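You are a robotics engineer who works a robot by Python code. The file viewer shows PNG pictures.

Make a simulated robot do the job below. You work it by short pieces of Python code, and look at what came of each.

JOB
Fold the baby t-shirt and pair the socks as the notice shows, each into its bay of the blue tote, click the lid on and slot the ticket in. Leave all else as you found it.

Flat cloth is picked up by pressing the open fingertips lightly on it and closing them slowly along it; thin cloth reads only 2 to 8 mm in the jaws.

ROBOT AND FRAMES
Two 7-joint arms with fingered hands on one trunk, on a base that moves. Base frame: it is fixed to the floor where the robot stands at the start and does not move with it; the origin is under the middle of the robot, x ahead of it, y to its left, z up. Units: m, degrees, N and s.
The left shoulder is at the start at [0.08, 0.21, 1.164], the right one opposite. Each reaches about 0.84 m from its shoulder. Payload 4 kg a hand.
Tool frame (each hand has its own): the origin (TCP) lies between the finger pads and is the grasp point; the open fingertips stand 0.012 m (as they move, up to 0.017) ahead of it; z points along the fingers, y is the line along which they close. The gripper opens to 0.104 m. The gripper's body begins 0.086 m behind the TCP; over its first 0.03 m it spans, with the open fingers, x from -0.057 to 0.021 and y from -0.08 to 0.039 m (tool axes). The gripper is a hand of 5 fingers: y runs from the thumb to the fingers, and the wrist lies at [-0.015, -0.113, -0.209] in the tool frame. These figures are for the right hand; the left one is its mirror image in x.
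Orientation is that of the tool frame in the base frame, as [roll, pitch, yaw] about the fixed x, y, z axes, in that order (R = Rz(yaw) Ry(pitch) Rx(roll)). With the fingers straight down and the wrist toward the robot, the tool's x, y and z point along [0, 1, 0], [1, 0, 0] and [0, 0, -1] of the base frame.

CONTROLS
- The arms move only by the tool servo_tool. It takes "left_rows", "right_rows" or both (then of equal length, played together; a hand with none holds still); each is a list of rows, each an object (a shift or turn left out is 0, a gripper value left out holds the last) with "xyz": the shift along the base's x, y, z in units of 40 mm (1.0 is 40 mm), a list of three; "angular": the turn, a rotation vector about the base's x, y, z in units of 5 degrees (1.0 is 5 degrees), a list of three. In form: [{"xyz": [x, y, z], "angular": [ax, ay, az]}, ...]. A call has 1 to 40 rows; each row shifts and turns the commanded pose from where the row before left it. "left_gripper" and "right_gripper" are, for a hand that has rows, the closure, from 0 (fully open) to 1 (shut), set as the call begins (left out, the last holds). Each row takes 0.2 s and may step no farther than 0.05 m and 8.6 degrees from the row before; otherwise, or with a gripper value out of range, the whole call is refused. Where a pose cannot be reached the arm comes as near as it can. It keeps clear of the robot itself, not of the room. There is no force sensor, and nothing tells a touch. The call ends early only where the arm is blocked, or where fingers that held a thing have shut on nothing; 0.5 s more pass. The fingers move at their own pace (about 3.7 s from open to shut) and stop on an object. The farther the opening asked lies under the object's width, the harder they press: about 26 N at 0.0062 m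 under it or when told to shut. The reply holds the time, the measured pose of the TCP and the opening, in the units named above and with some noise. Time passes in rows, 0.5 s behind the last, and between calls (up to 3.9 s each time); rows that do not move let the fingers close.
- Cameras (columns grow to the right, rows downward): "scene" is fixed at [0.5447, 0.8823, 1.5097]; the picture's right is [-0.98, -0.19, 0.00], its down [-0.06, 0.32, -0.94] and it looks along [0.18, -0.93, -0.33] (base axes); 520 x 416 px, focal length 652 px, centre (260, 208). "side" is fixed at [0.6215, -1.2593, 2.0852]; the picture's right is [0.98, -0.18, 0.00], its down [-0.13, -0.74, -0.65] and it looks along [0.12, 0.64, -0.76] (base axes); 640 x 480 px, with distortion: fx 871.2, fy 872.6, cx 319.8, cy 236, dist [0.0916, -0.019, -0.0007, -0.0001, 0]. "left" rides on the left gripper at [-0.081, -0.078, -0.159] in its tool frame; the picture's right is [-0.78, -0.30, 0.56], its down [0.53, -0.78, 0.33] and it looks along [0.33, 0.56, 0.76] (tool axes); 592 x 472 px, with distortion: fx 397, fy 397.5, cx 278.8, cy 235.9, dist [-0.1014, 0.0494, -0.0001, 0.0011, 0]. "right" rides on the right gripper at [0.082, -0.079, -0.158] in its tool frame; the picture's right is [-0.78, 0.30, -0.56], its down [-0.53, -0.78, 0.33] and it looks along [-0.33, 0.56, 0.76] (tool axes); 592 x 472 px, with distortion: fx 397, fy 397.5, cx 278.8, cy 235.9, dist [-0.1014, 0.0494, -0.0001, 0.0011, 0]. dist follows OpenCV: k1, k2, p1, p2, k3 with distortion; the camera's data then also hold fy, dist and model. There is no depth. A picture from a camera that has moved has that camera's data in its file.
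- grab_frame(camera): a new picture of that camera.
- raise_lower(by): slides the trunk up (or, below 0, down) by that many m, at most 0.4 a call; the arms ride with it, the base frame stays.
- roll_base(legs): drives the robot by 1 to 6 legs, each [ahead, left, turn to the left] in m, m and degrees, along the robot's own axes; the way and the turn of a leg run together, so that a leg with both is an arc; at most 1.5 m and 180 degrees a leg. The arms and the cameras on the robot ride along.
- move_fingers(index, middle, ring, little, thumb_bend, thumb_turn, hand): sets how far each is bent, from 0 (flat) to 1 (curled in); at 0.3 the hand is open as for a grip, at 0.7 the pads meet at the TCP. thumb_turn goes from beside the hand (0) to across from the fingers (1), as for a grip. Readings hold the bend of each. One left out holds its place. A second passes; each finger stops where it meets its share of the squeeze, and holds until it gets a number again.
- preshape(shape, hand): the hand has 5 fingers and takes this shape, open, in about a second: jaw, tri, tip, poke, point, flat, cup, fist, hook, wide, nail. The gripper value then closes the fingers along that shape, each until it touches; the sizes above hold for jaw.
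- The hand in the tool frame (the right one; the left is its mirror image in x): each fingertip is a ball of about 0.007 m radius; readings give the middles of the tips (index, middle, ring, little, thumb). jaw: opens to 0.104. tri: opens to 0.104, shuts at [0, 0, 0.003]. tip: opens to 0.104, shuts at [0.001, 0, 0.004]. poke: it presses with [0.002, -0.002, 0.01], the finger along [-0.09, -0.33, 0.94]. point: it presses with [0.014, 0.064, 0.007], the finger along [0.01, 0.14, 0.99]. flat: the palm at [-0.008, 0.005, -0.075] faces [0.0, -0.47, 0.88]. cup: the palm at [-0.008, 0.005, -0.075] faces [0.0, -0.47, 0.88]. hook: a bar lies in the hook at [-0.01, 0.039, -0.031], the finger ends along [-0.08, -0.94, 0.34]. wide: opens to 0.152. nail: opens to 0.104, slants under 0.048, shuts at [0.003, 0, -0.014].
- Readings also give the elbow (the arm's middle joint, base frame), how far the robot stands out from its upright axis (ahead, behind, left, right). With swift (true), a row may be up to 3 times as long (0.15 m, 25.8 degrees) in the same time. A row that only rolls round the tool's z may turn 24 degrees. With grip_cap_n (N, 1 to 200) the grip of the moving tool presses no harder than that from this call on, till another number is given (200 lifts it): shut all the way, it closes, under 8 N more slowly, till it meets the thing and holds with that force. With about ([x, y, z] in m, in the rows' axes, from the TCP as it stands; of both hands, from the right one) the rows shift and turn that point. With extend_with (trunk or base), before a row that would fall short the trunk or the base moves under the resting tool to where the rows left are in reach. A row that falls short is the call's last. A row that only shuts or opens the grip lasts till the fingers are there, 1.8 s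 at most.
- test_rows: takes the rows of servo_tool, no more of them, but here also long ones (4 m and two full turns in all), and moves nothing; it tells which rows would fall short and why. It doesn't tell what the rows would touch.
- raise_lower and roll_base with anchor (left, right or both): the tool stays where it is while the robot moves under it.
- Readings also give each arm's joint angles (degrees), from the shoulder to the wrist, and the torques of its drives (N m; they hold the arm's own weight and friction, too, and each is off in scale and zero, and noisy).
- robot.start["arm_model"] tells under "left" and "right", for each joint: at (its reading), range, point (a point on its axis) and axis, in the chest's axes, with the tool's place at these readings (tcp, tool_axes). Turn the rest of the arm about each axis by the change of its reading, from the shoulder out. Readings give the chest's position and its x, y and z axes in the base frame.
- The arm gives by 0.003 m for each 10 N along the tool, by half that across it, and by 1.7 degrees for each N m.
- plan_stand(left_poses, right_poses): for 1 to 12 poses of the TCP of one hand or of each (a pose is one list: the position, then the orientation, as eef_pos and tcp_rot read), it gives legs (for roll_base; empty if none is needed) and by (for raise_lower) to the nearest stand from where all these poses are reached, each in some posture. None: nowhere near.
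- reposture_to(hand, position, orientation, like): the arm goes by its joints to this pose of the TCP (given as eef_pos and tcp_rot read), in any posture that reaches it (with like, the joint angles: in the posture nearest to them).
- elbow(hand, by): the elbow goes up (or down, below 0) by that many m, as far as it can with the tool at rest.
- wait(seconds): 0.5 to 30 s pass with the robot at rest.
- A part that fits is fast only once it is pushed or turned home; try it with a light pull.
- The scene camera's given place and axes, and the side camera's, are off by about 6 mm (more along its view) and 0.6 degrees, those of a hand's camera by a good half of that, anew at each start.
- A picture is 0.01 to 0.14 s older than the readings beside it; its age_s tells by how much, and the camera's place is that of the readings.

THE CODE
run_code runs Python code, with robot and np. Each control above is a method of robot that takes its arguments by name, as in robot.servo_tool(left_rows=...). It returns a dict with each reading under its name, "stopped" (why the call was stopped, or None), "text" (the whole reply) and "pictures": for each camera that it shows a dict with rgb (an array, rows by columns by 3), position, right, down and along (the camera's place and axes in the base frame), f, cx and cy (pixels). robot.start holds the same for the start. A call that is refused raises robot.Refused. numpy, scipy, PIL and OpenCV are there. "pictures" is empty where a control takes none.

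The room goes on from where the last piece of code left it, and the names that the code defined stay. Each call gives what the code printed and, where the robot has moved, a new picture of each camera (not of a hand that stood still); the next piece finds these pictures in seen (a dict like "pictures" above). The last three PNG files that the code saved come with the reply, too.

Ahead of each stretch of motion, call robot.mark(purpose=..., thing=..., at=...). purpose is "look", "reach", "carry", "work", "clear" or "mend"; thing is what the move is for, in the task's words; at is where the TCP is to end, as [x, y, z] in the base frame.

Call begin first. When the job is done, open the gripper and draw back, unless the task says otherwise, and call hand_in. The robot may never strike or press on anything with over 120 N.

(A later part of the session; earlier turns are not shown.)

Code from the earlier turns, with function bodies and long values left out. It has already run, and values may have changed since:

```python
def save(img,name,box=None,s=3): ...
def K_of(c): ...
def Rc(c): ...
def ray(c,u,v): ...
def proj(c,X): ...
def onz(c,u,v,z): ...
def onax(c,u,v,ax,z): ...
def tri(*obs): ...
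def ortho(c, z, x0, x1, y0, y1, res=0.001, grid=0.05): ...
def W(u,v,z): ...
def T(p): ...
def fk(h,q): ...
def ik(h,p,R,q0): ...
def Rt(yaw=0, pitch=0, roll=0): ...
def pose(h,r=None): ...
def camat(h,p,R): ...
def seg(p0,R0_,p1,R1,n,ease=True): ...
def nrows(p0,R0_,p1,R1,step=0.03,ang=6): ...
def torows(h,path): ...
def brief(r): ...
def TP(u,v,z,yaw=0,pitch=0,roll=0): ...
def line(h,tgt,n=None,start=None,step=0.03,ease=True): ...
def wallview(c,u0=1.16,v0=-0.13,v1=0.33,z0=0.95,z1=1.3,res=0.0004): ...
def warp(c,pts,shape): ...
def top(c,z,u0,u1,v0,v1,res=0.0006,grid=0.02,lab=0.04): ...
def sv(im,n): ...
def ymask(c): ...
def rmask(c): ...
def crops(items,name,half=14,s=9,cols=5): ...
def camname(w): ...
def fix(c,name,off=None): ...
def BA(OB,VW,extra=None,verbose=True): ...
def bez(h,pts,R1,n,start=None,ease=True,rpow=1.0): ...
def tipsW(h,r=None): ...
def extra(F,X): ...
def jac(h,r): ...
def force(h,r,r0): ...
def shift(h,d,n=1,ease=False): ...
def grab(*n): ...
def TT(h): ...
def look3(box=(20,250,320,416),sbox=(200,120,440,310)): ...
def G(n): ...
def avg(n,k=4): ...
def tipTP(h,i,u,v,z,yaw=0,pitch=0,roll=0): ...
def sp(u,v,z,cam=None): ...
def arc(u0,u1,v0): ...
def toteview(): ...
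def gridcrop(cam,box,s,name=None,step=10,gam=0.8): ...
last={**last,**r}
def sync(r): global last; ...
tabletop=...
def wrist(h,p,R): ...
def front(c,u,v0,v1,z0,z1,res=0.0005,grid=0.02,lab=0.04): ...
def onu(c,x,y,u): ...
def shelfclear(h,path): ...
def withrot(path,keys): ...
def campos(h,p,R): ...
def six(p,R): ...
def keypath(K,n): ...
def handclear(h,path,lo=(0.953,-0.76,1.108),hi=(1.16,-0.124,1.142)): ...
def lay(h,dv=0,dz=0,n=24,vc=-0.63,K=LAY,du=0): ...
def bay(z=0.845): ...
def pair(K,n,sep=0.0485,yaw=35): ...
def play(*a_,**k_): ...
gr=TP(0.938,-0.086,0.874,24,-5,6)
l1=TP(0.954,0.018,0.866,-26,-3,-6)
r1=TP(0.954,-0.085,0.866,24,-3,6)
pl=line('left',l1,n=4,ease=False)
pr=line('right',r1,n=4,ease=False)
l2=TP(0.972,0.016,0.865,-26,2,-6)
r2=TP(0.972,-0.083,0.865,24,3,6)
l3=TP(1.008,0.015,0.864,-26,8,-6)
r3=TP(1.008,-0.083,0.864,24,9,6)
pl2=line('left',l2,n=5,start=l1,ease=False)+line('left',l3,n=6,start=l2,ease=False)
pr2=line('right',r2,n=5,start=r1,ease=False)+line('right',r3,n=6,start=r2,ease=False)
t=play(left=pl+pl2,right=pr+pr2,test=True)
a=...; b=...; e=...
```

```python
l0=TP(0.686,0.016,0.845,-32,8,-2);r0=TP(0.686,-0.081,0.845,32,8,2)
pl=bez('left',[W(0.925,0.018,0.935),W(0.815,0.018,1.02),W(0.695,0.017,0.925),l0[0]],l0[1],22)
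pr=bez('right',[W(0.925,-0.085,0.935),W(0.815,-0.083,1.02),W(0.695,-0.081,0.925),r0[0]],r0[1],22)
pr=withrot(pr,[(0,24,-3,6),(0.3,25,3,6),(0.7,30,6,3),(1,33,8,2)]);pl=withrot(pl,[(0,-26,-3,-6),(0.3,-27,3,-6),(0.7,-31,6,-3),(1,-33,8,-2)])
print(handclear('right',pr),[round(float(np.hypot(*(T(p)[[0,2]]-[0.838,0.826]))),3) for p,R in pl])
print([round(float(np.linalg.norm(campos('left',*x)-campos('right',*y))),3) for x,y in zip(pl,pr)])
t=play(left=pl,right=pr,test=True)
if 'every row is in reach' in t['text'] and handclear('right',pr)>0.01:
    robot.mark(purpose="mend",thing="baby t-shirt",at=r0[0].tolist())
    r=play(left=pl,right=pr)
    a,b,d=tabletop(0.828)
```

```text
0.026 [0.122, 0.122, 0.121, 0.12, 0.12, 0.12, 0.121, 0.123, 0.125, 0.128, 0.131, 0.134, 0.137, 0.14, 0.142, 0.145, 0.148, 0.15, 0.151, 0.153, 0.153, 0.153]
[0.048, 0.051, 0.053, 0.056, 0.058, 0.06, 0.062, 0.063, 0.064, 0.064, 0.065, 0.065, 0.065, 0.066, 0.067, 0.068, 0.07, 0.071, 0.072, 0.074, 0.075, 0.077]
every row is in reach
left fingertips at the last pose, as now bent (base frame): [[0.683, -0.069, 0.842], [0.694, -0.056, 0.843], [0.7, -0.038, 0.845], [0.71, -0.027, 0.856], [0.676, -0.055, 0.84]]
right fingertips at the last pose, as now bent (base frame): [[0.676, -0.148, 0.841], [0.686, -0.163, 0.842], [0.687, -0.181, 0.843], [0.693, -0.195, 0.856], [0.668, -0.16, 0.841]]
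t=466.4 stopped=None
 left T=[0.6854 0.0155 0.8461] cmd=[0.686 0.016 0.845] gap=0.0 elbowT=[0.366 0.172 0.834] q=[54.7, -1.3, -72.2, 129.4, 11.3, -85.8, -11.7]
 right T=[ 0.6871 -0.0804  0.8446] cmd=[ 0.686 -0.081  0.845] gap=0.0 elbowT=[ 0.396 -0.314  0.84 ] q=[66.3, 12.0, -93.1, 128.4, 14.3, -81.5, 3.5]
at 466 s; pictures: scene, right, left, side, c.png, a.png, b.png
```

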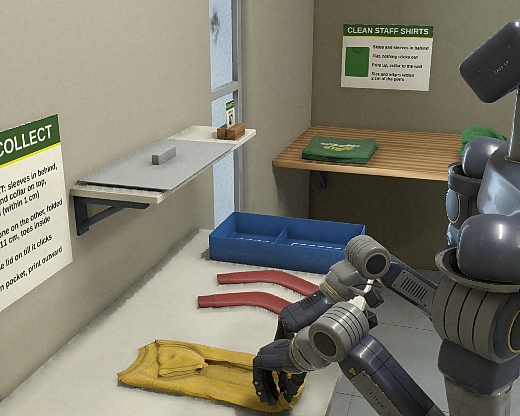

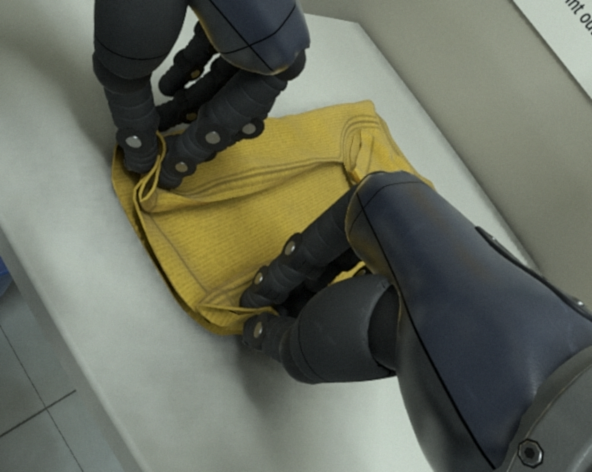

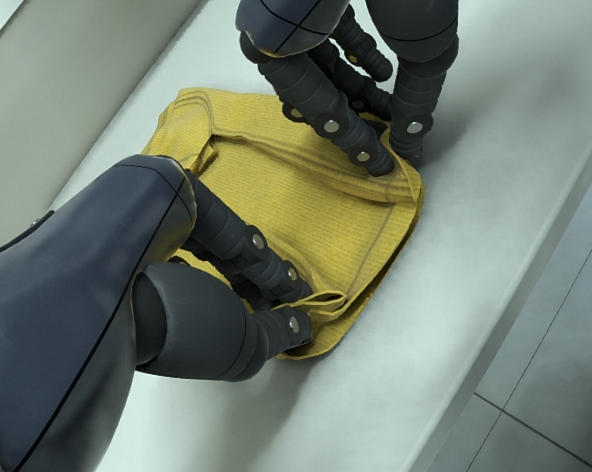

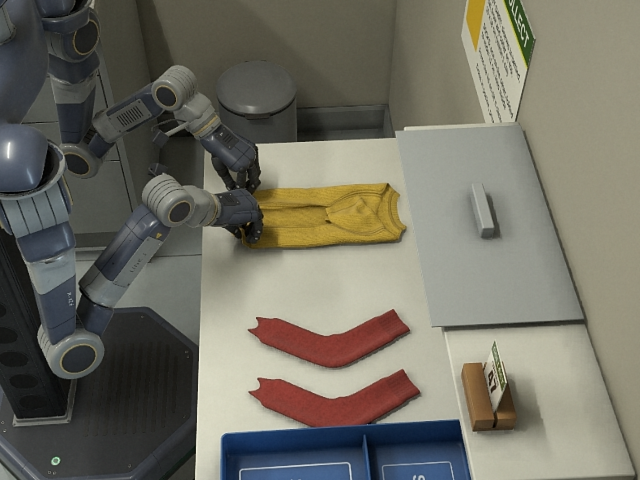

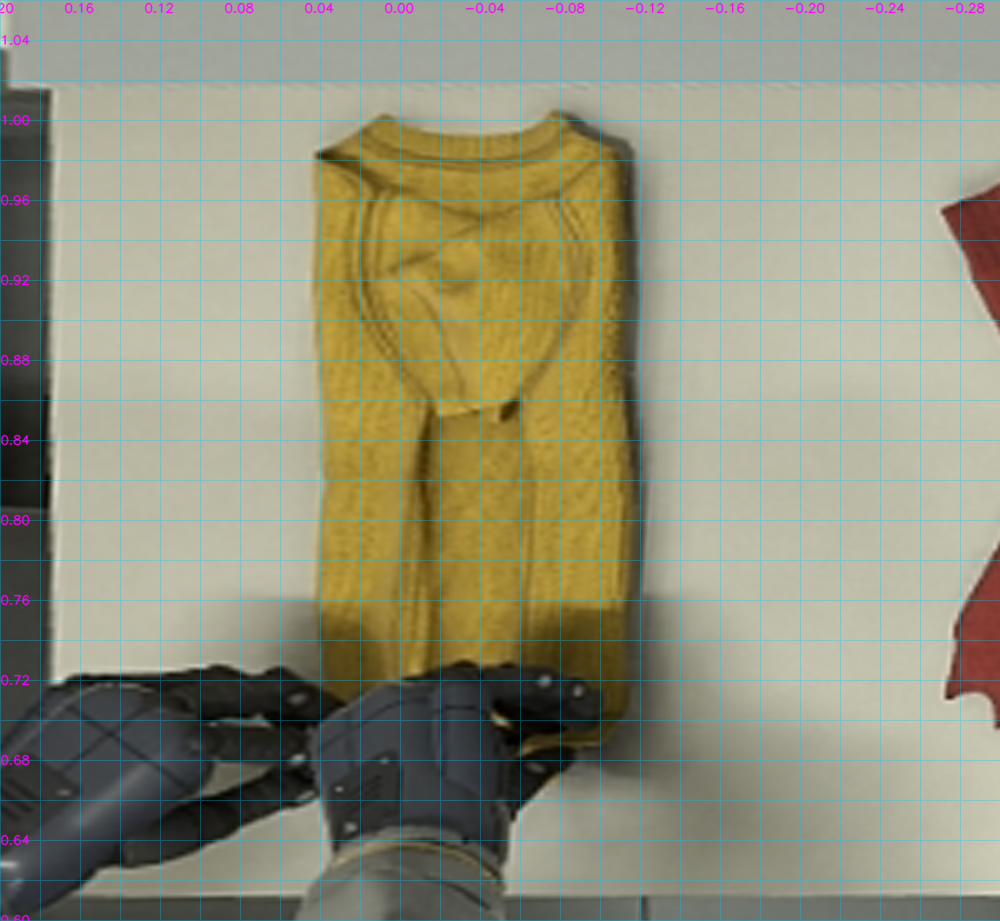

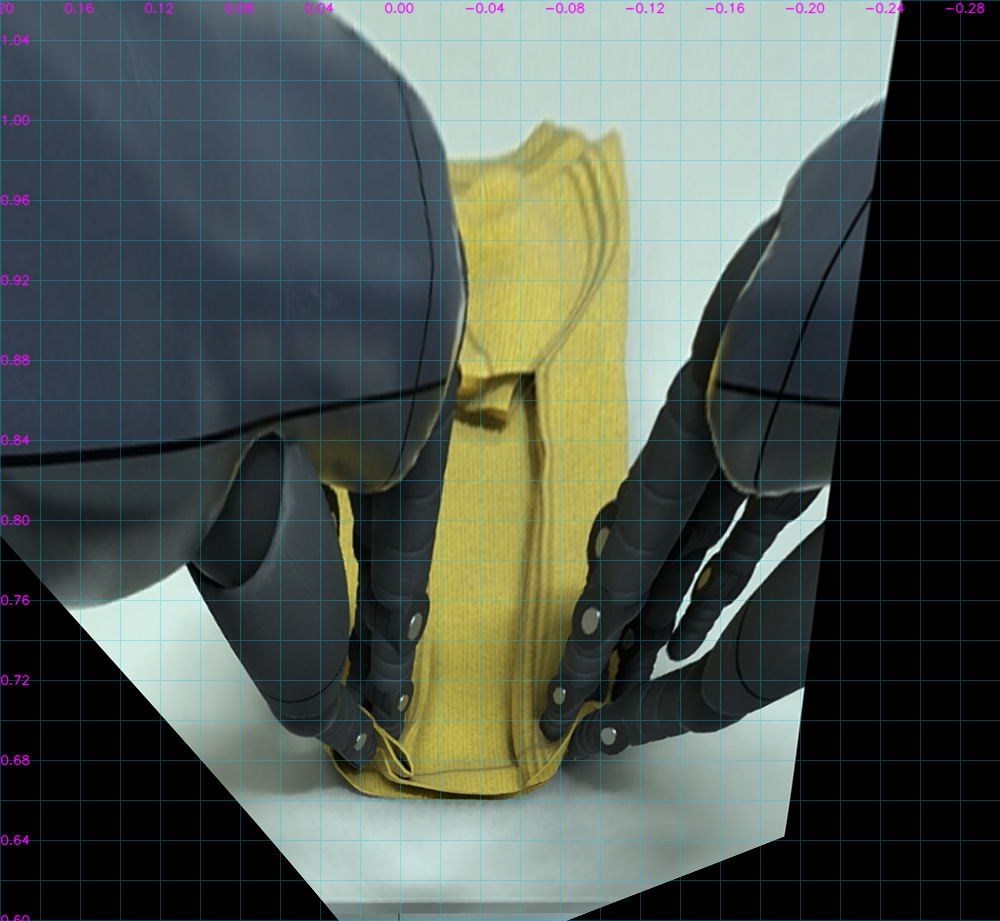

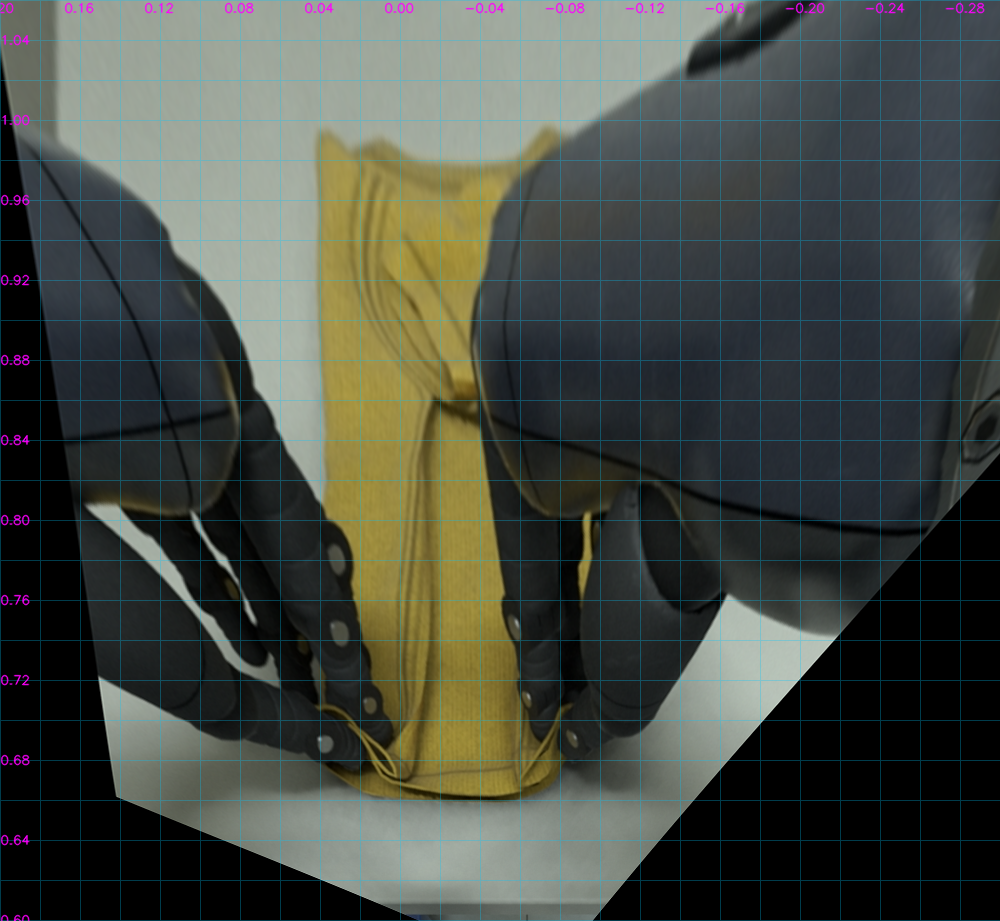

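```python
l1=TP(0.680,0.016,0.843,-33,8,-2);r1=TP(0.680,-0.080,0.843,33,8,2)
pl=line('left',l1,n=4,ease=False);pr=line('right',r1,n=4,ease=False)
gl=TP(0.668,0.026,0.872,-35,8,0);gr=TP(0.812,-0.072,0.860,75,1,0)
pl2=bez('left',[W(0.672,0.018,0.86),gl[0]],gl[1],14,start=l1)
pr2=bez('right',[W(0.668,-0.080,0.868),W(0.70,-0.078,0.895),W(0.80,-0.074,0.885),gr[0]],gr[1],14,start=r1)
print(handclear('right',pr2))
t=play(left=pl+pl2,right=pr+pr2,test=True)
if 'every row is in reach' in t['text'] and handclear('right',pr2)>0.01:
    robot.mark(purpose="mend",thing="baby t-shirt",at=gr[0].tolist())
    r=play(left=pl+pl2,right=pr+pr2,lg=0.72,rg=0.76)
    a,b,d=tabletop(0.832)
    print(T(tipsW('left')).round(3),T(tipsW('right')).round(3))
```

```text
0.1
every row is in reach
left fingertips at the last pose, as now bent (base frame): [[0.666, -0.057, 0.868], [0.677, -0.044, 0.87], [0.684, -0.026, 0.872], [0.694, -0.017, 0.885], [0.661, -0.043, 0.868]]
right fingertips at the last pose, as now bent (base frame): [[0.796, -0.153, 0.855], [0.814, -0.159, 0.857], [0.826, -0.171, 0.859], [0.84, -0.176, 0.873], [0.798, -0.168, 0.857]]
t=470.4 stopped=None
 left T=[0.6672 0.0255 0.8731] cmd=[0.668 0.026 0.872] gap=0.0302 elbowT=[0.384 0.2   0.835] q=[56.0, 5.0, -75.2, 135.5, 14.5, -92.2, -7.3]
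 right T=[ 0.8126 -0.0718  0.8601] cmd=[ 0.812 -0.072  0.86 ] gap=0.0262 elbowT=[ 0.588 -0.368  0.943] q=[27.0, 52.5, -57.5, 85.3, 68.1, -80.6, -34.6]
[[0.682 0.008 0.872]
 [0.691 0.023 0.872]
 [0.701 0.035 0.875]
 [0.709 0.047 0.888]
 [0.649 0.038 0.866]] [[ 0.811 -0.053  0.857]
 [ 0.828 -0.056  0.857]
 [ 0.845 -0.06   0.86 ]
 [ 0.859 -0.063  0.873]
 [ 0.807 -0.092  0.857]]
at 470 s; pictures: scene, right, left, side, c.png, a.png, b.png
```

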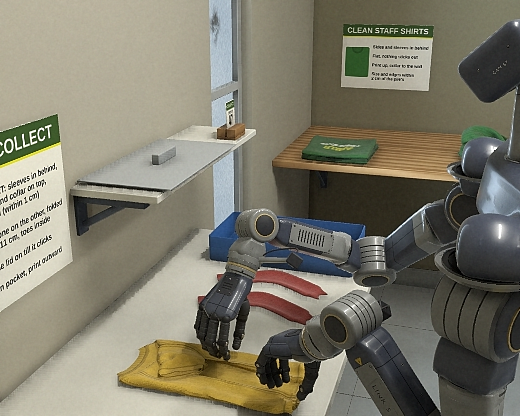

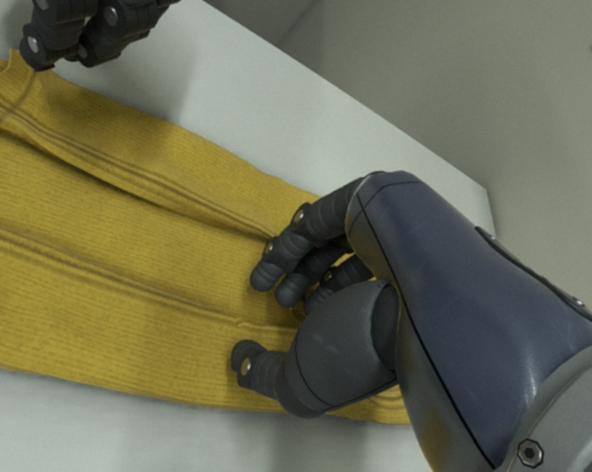

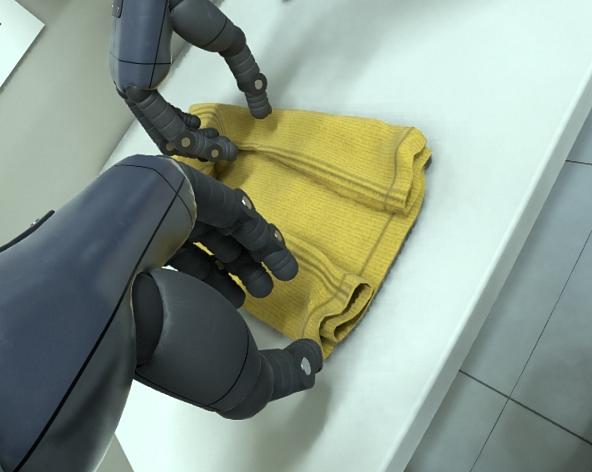

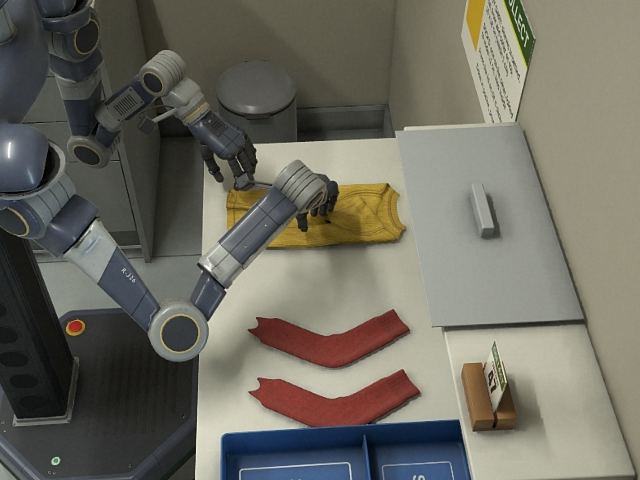

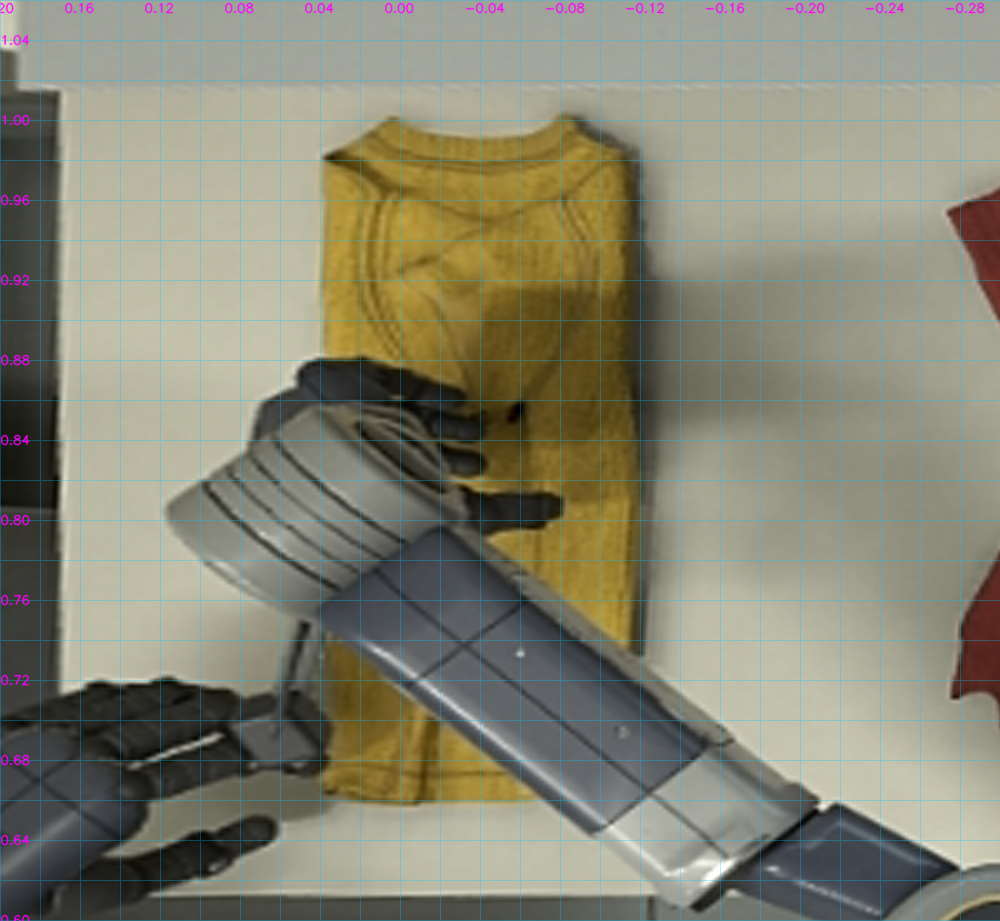

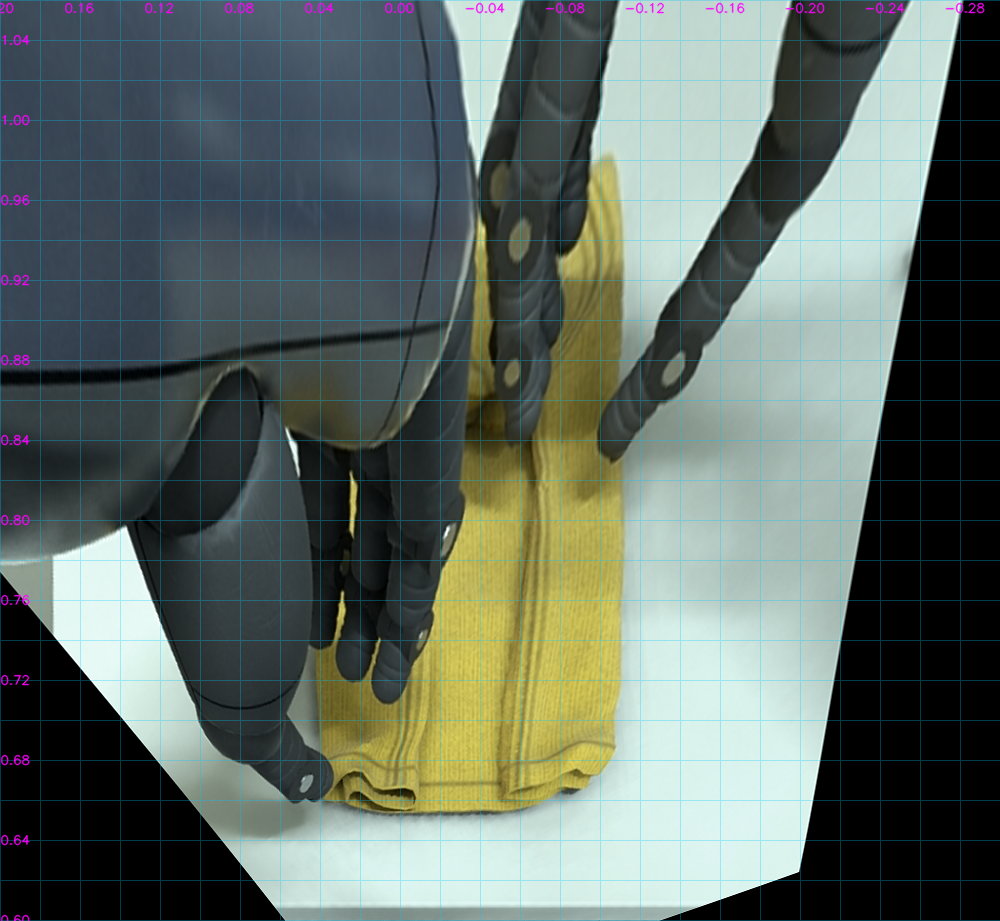

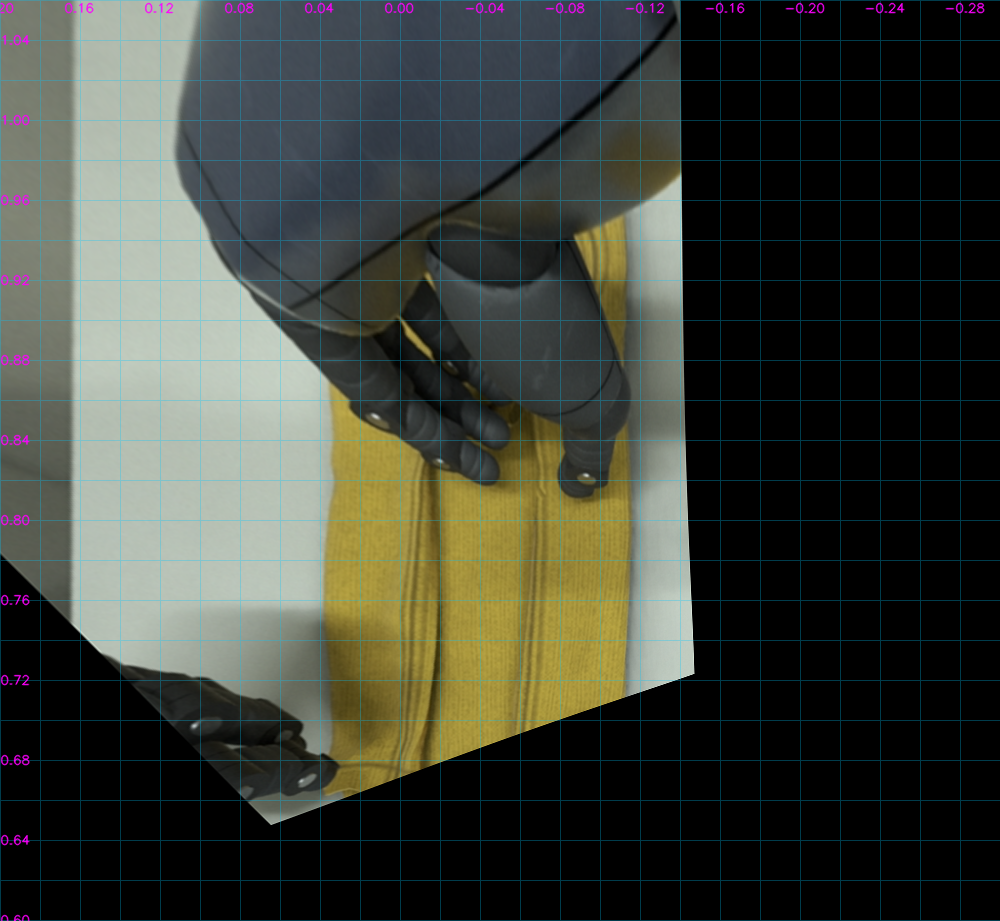

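```python
r0=TP(0.810,-0.069,0.8405,75,1,0);r1=TP(0.810,-0.065,0.8405,75,1,0)
robot.mark(purpose="mend",thing="baby t-shirt",at=r1[0].tolist())
r=play(right=line('right',r0,n=4),quiet=True)
r=play(right=line('right',r1,n=3,ease=False)+[r1]*3+line('right',TP(0.810,-0.061,0.846,75,1,0),n=2,start=r1,ease=False),rg=1)
a,b,d=tabletop(0.832)
```

```text
t=473.5 stopped=None
 left T=[0.6673 0.0255 0.8731] cmd=[0.668 0.026 0.872] gap=0.0302 elbowT=[0.384 0.2   0.835] q=[56.0, 5.0, -75.2, 135.5, 14.5, -92.2, -7.4]
 right T=[ 0.8099 -0.0611  0.8459] cmd=[ 0.81  -0.061  0.846] gap=0.0 elbowT=[ 0.584 -0.362  0.936] q=[25.9, 50.8, -58.3, 84.9, 66.3, -78.8, -34.5]
at 474 s; pictures: scene, right, side, c.png, a.png, b.png
```

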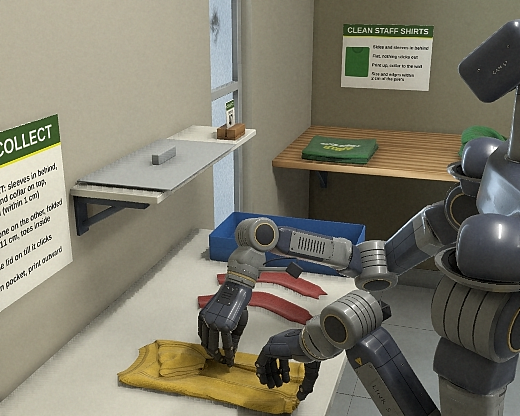

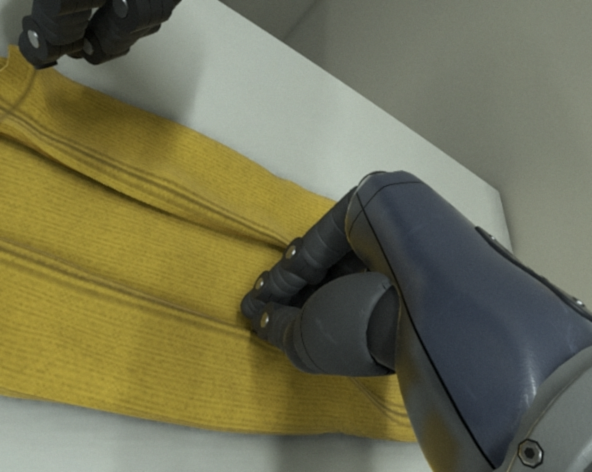

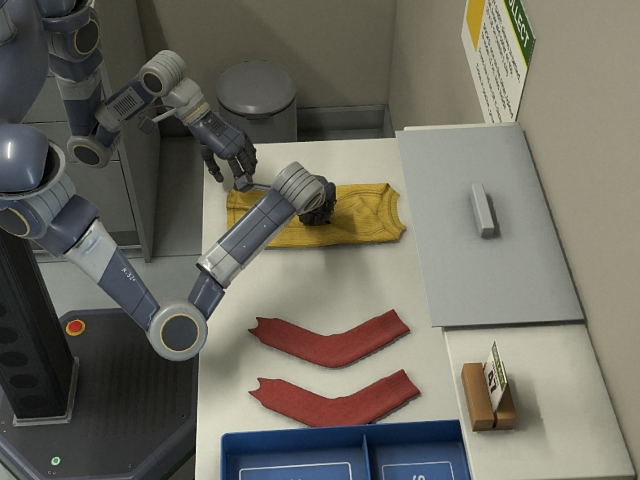

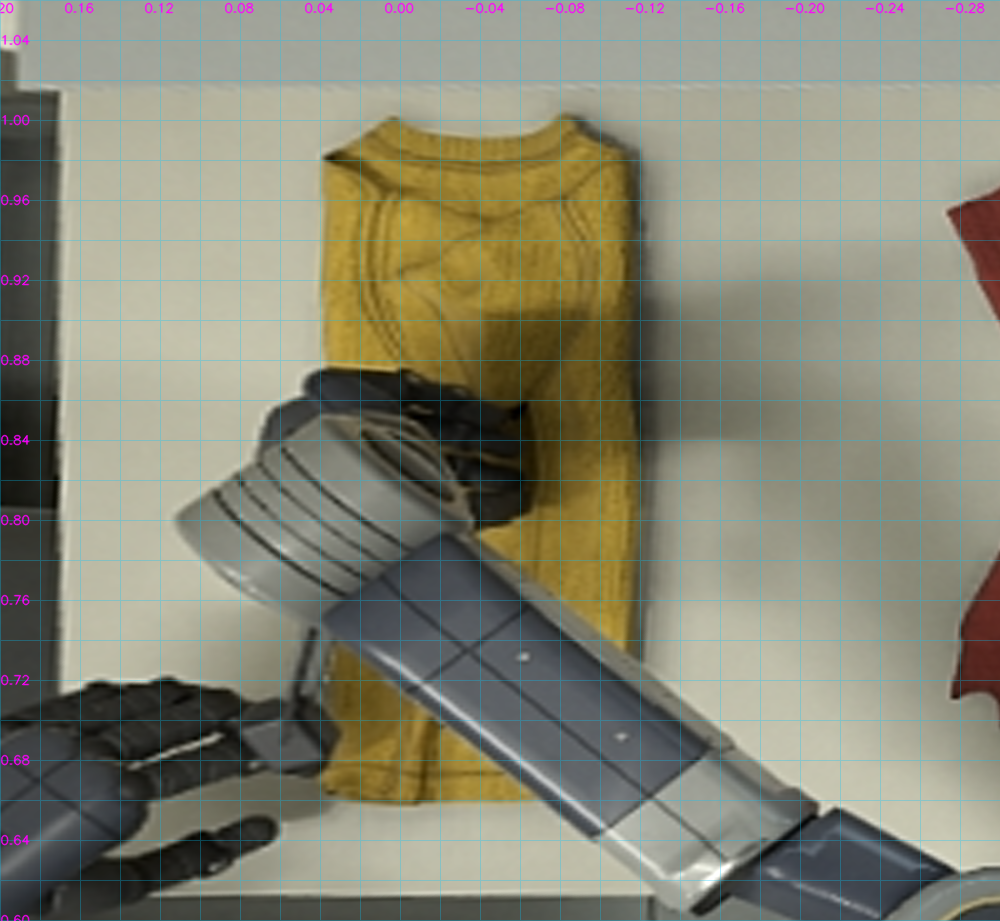

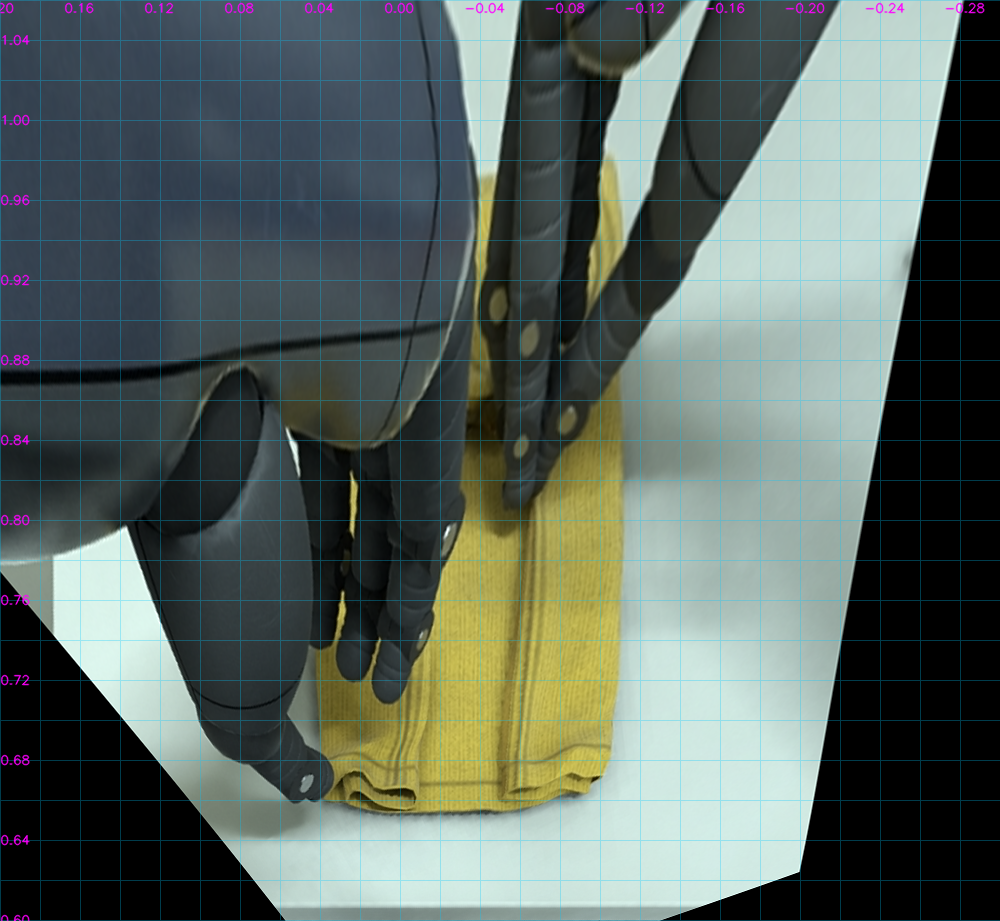

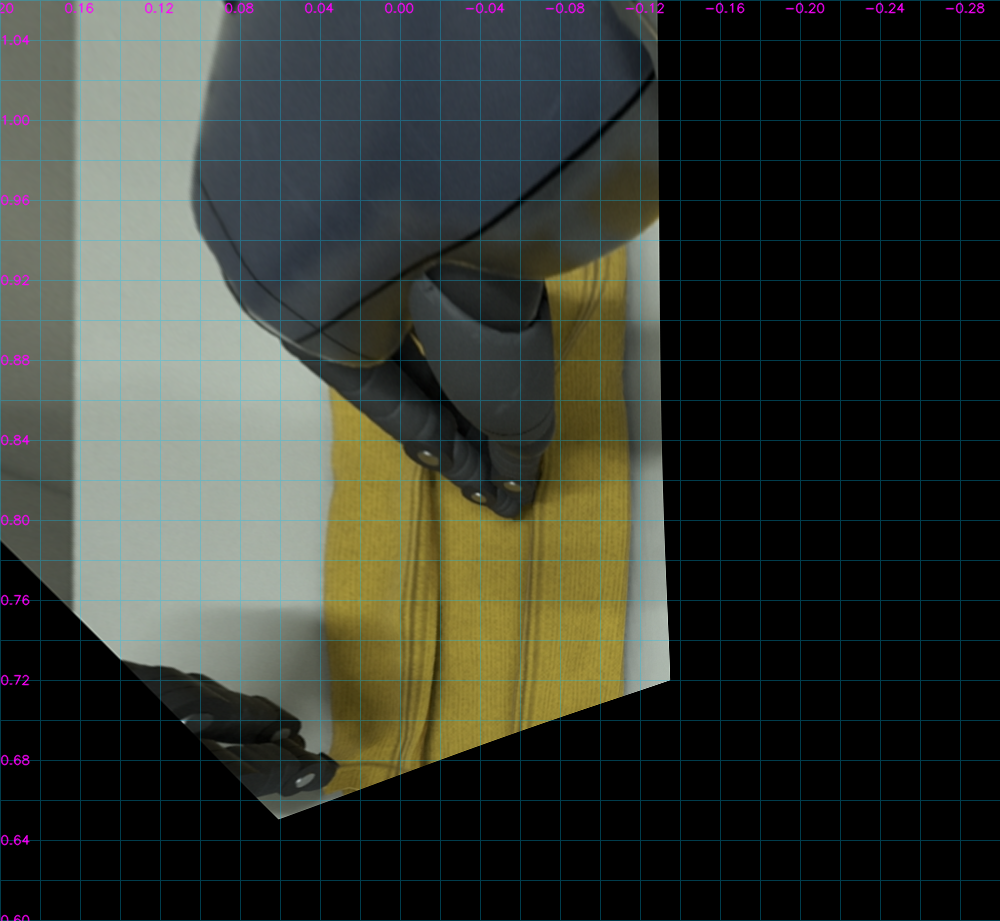

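```python
ra=TP(0.812,-0.072,0.848,75,8,0);r0=TP(0.812,-0.072,0.8365,75,8,0);r1=TP(0.812,-0.061,0.8365,75,8,0)
ref=dict(last)
robot.mark(purpose="mend",thing="baby t-shirt",at=r1[0].tolist())
r=play(right=line('right',ra,n=4)+line('right',r0,n=3,start=ra)+line('right',r1,n=4,start=r0),rg=0.76)
print(force('right',r,ref).round(1),T(tipsW('right')).round(3))
a,b,d=tabletop(0.832)
```

```text
t=477.2 stopped=None
 left T=[0.6671 0.0254 0.873 ] cmd=[0.668 0.026 0.872] gap=0.0302 elbowT=[0.384 0.2   0.835] q=[56.0, 5.0, -75.2, 135.4, 14.6, -92.2, -7.4]
 right T=[ 0.8126 -0.0616  0.8378] cmd=[ 0.812  -0.061   0.8365] gap=0.0235 elbowT=[ 0.562 -0.363  0.916] q=[28.8, 45.7, -56.5, 85.0, 68.4, -75.0, -40.8]
[ 1.  -1.1  4. ] [[ 0.812 -0.041  0.837]
 [ 0.828 -0.046  0.836]
 [ 0.845 -0.05   0.84 ]
 [ 0.859 -0.052  0.853]
 [ 0.807 -0.08   0.831]]
at 477 s; pictures: scene, right, side, c.png, a.png, b.png
```

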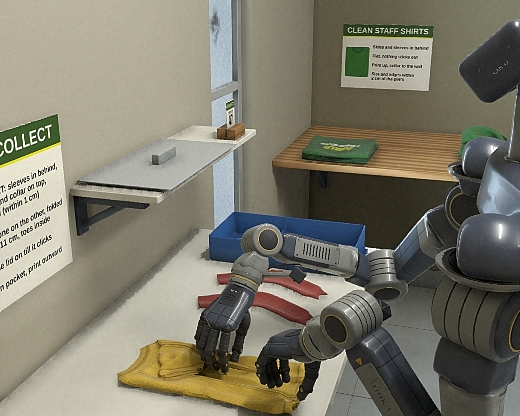

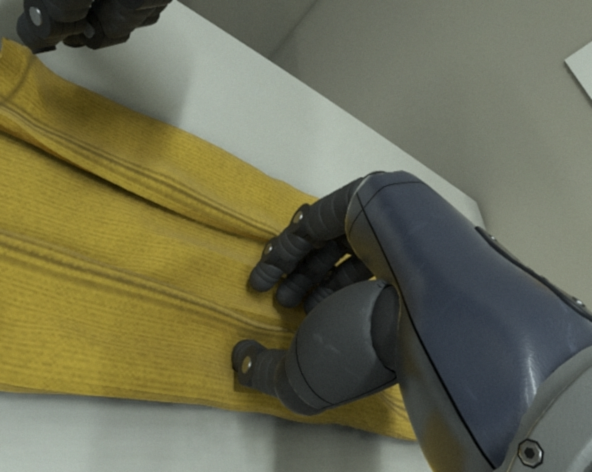

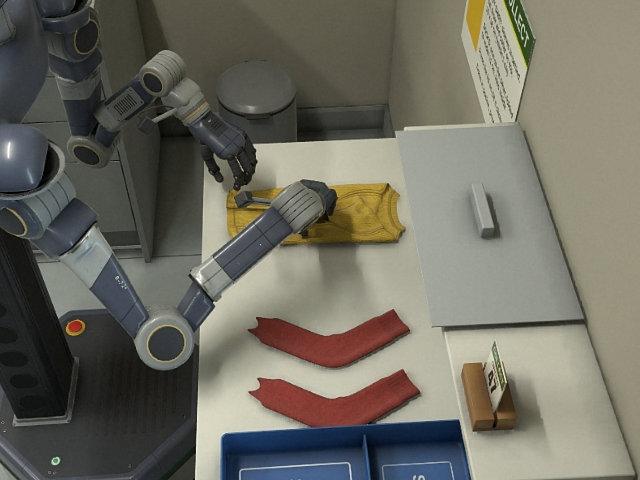

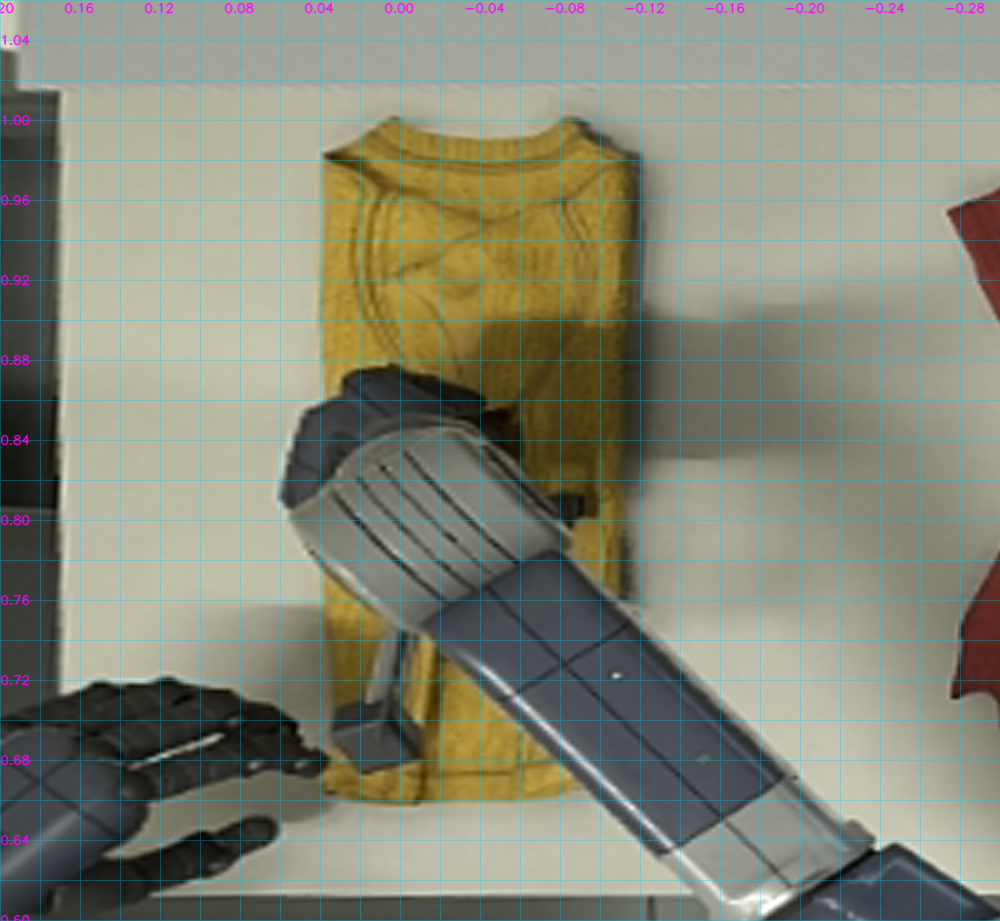

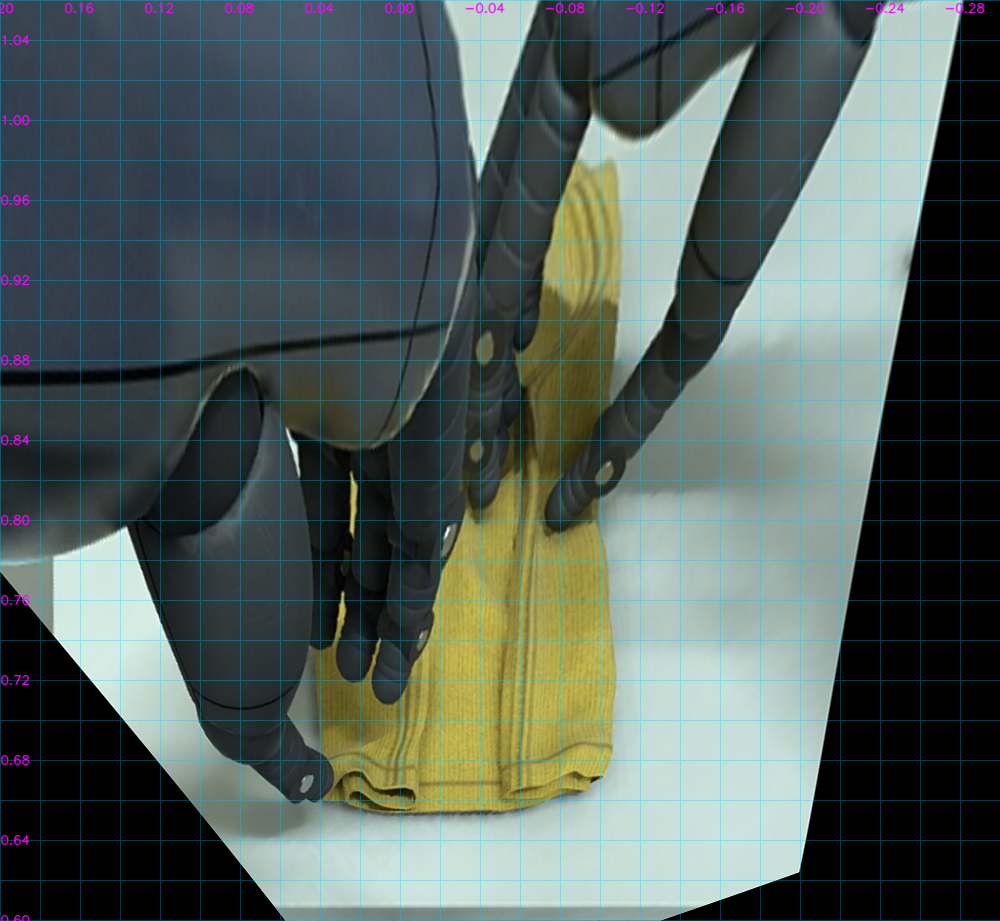

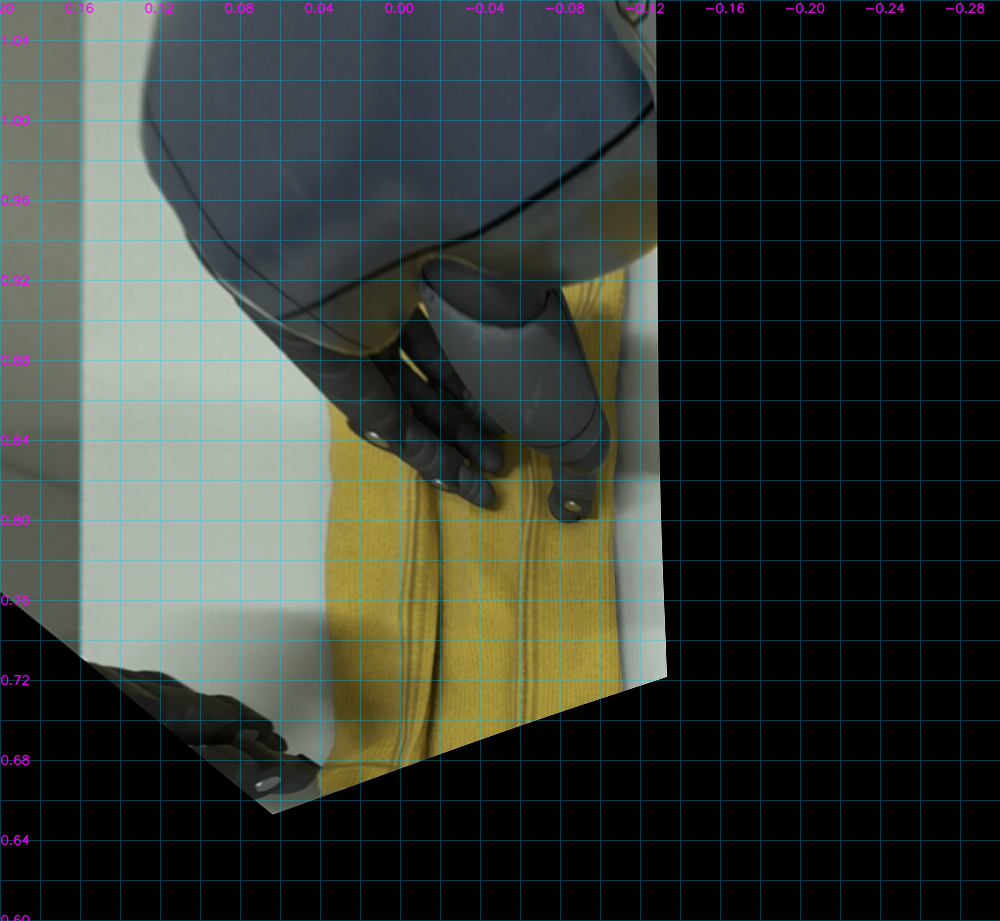

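```python
ql=TP(0.669,0.017,0.856,-30,9,-1);qr=TP(0.673,-0.083,0.858,30,9,1)
pr=shift('right',(0,0,0.012),2);pr+=bez('right',[W(0.80,-0.065,0.885),W(0.68,-0.095,0.89),qr[0]],qr[1],12,start=pr[-1])
pl=line('left',ql,n=14)
dl0=TP(0.669,0.017,0.8315,-30,9,-1);dr0=TP(0.673,-0.083,0.8315,30,9,1)
dl=line('left',dl0,n=4,start=ql);dr=line('right',dr0,n=4,start=qr)
l0=TP(0.681,0.016,0.8305,-30,6,-1);r0=TP(0.685,-0.083,0.8305,30,6,1)
print([round(float(np.linalg.norm(campos('left',*x)-campos('right',*y))),3) for x,y in zip(pl+dl+[l0],pr+dr+[r0])])
t=play(left=pl+dl+[l0],right=pr+dr+[r0],test=True)
if 'every row is in reach' in t['text']:
    robot.mark(purpose="reach",thing="baby t-shirt",at=dr0[0].tolist())
    ref=dict(last)
    r=play(left=pl+dl,right=pr+dr,lg=0.70,rg=0.70)
    print(T(tipsW('left')).round(3),T(tipsW('right')).round(3))
    a,b=avg('left',2),avg('right',2)
    save(np.hstack([a['rgb'][60:420,200:520],b['rgb'][60:420,40:360]]),'c.png',None,2.2)
```

```text
[0.227, 0.226, 0.218, 0.208, 0.194, 0.176, 0.157, 0.138, 0.121, 0.106, 0.093, 0.082, 0.073, 0.065, 0.065, 0.065, 0.065, 0.065, 0.057]
every row is in reach
left fingertips at the last pose, as now bent (base frame): [[0.692, -0.077, 0.829], [0.702, -0.063, 0.829], [0.712, -0.051, 0.832], [0.721, -0.039, 0.845], [0.66, -0.046, 0.826]]
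right fingertips at the last pose, as now bent (base frame): [[0.687, -0.145, 0.828], [0.694, -0.16, 0.828], [0.702, -0.176, 0.832], [0.708, -0.188, 0.844], [0.654, -0.166, 0.825]]
t=481.3 stopped=None
 left T=[0.6662 0.0169 0.8355] cmd=[0.669  0.017  0.8315] gap=0.0321 elbowT=[0.301 0.097 0.856] q=[49.2, -20.4, -61.5, 132.2, 1.4, -79.8, -25.5]
 right T=[ 0.6713 -0.0834  0.8352] cmd=[ 0.673  -0.083   0.8315] gap=0.03 elbowT=[ 0.309 -0.18   0.852] q=[50.0, -18.6, -65.2, 130.7, 0.2, -79.2, -22.5]
[[ 0.683 -0.001  0.835]
 [ 0.692  0.016  0.835]
 [ 0.7    0.028  0.838]
 [ 0.708  0.042  0.85 ]
 [ 0.648  0.026  0.83 ]] [[ 0.688 -0.067  0.835]
 [ 0.696 -0.082  0.834]
 [ 0.704 -0.096  0.838]
 [ 0.713 -0.109  0.85 ]
 [ 0.654 -0.094  0.828]]
at 481 s; pictures: scene, right, left, side, c.png
```

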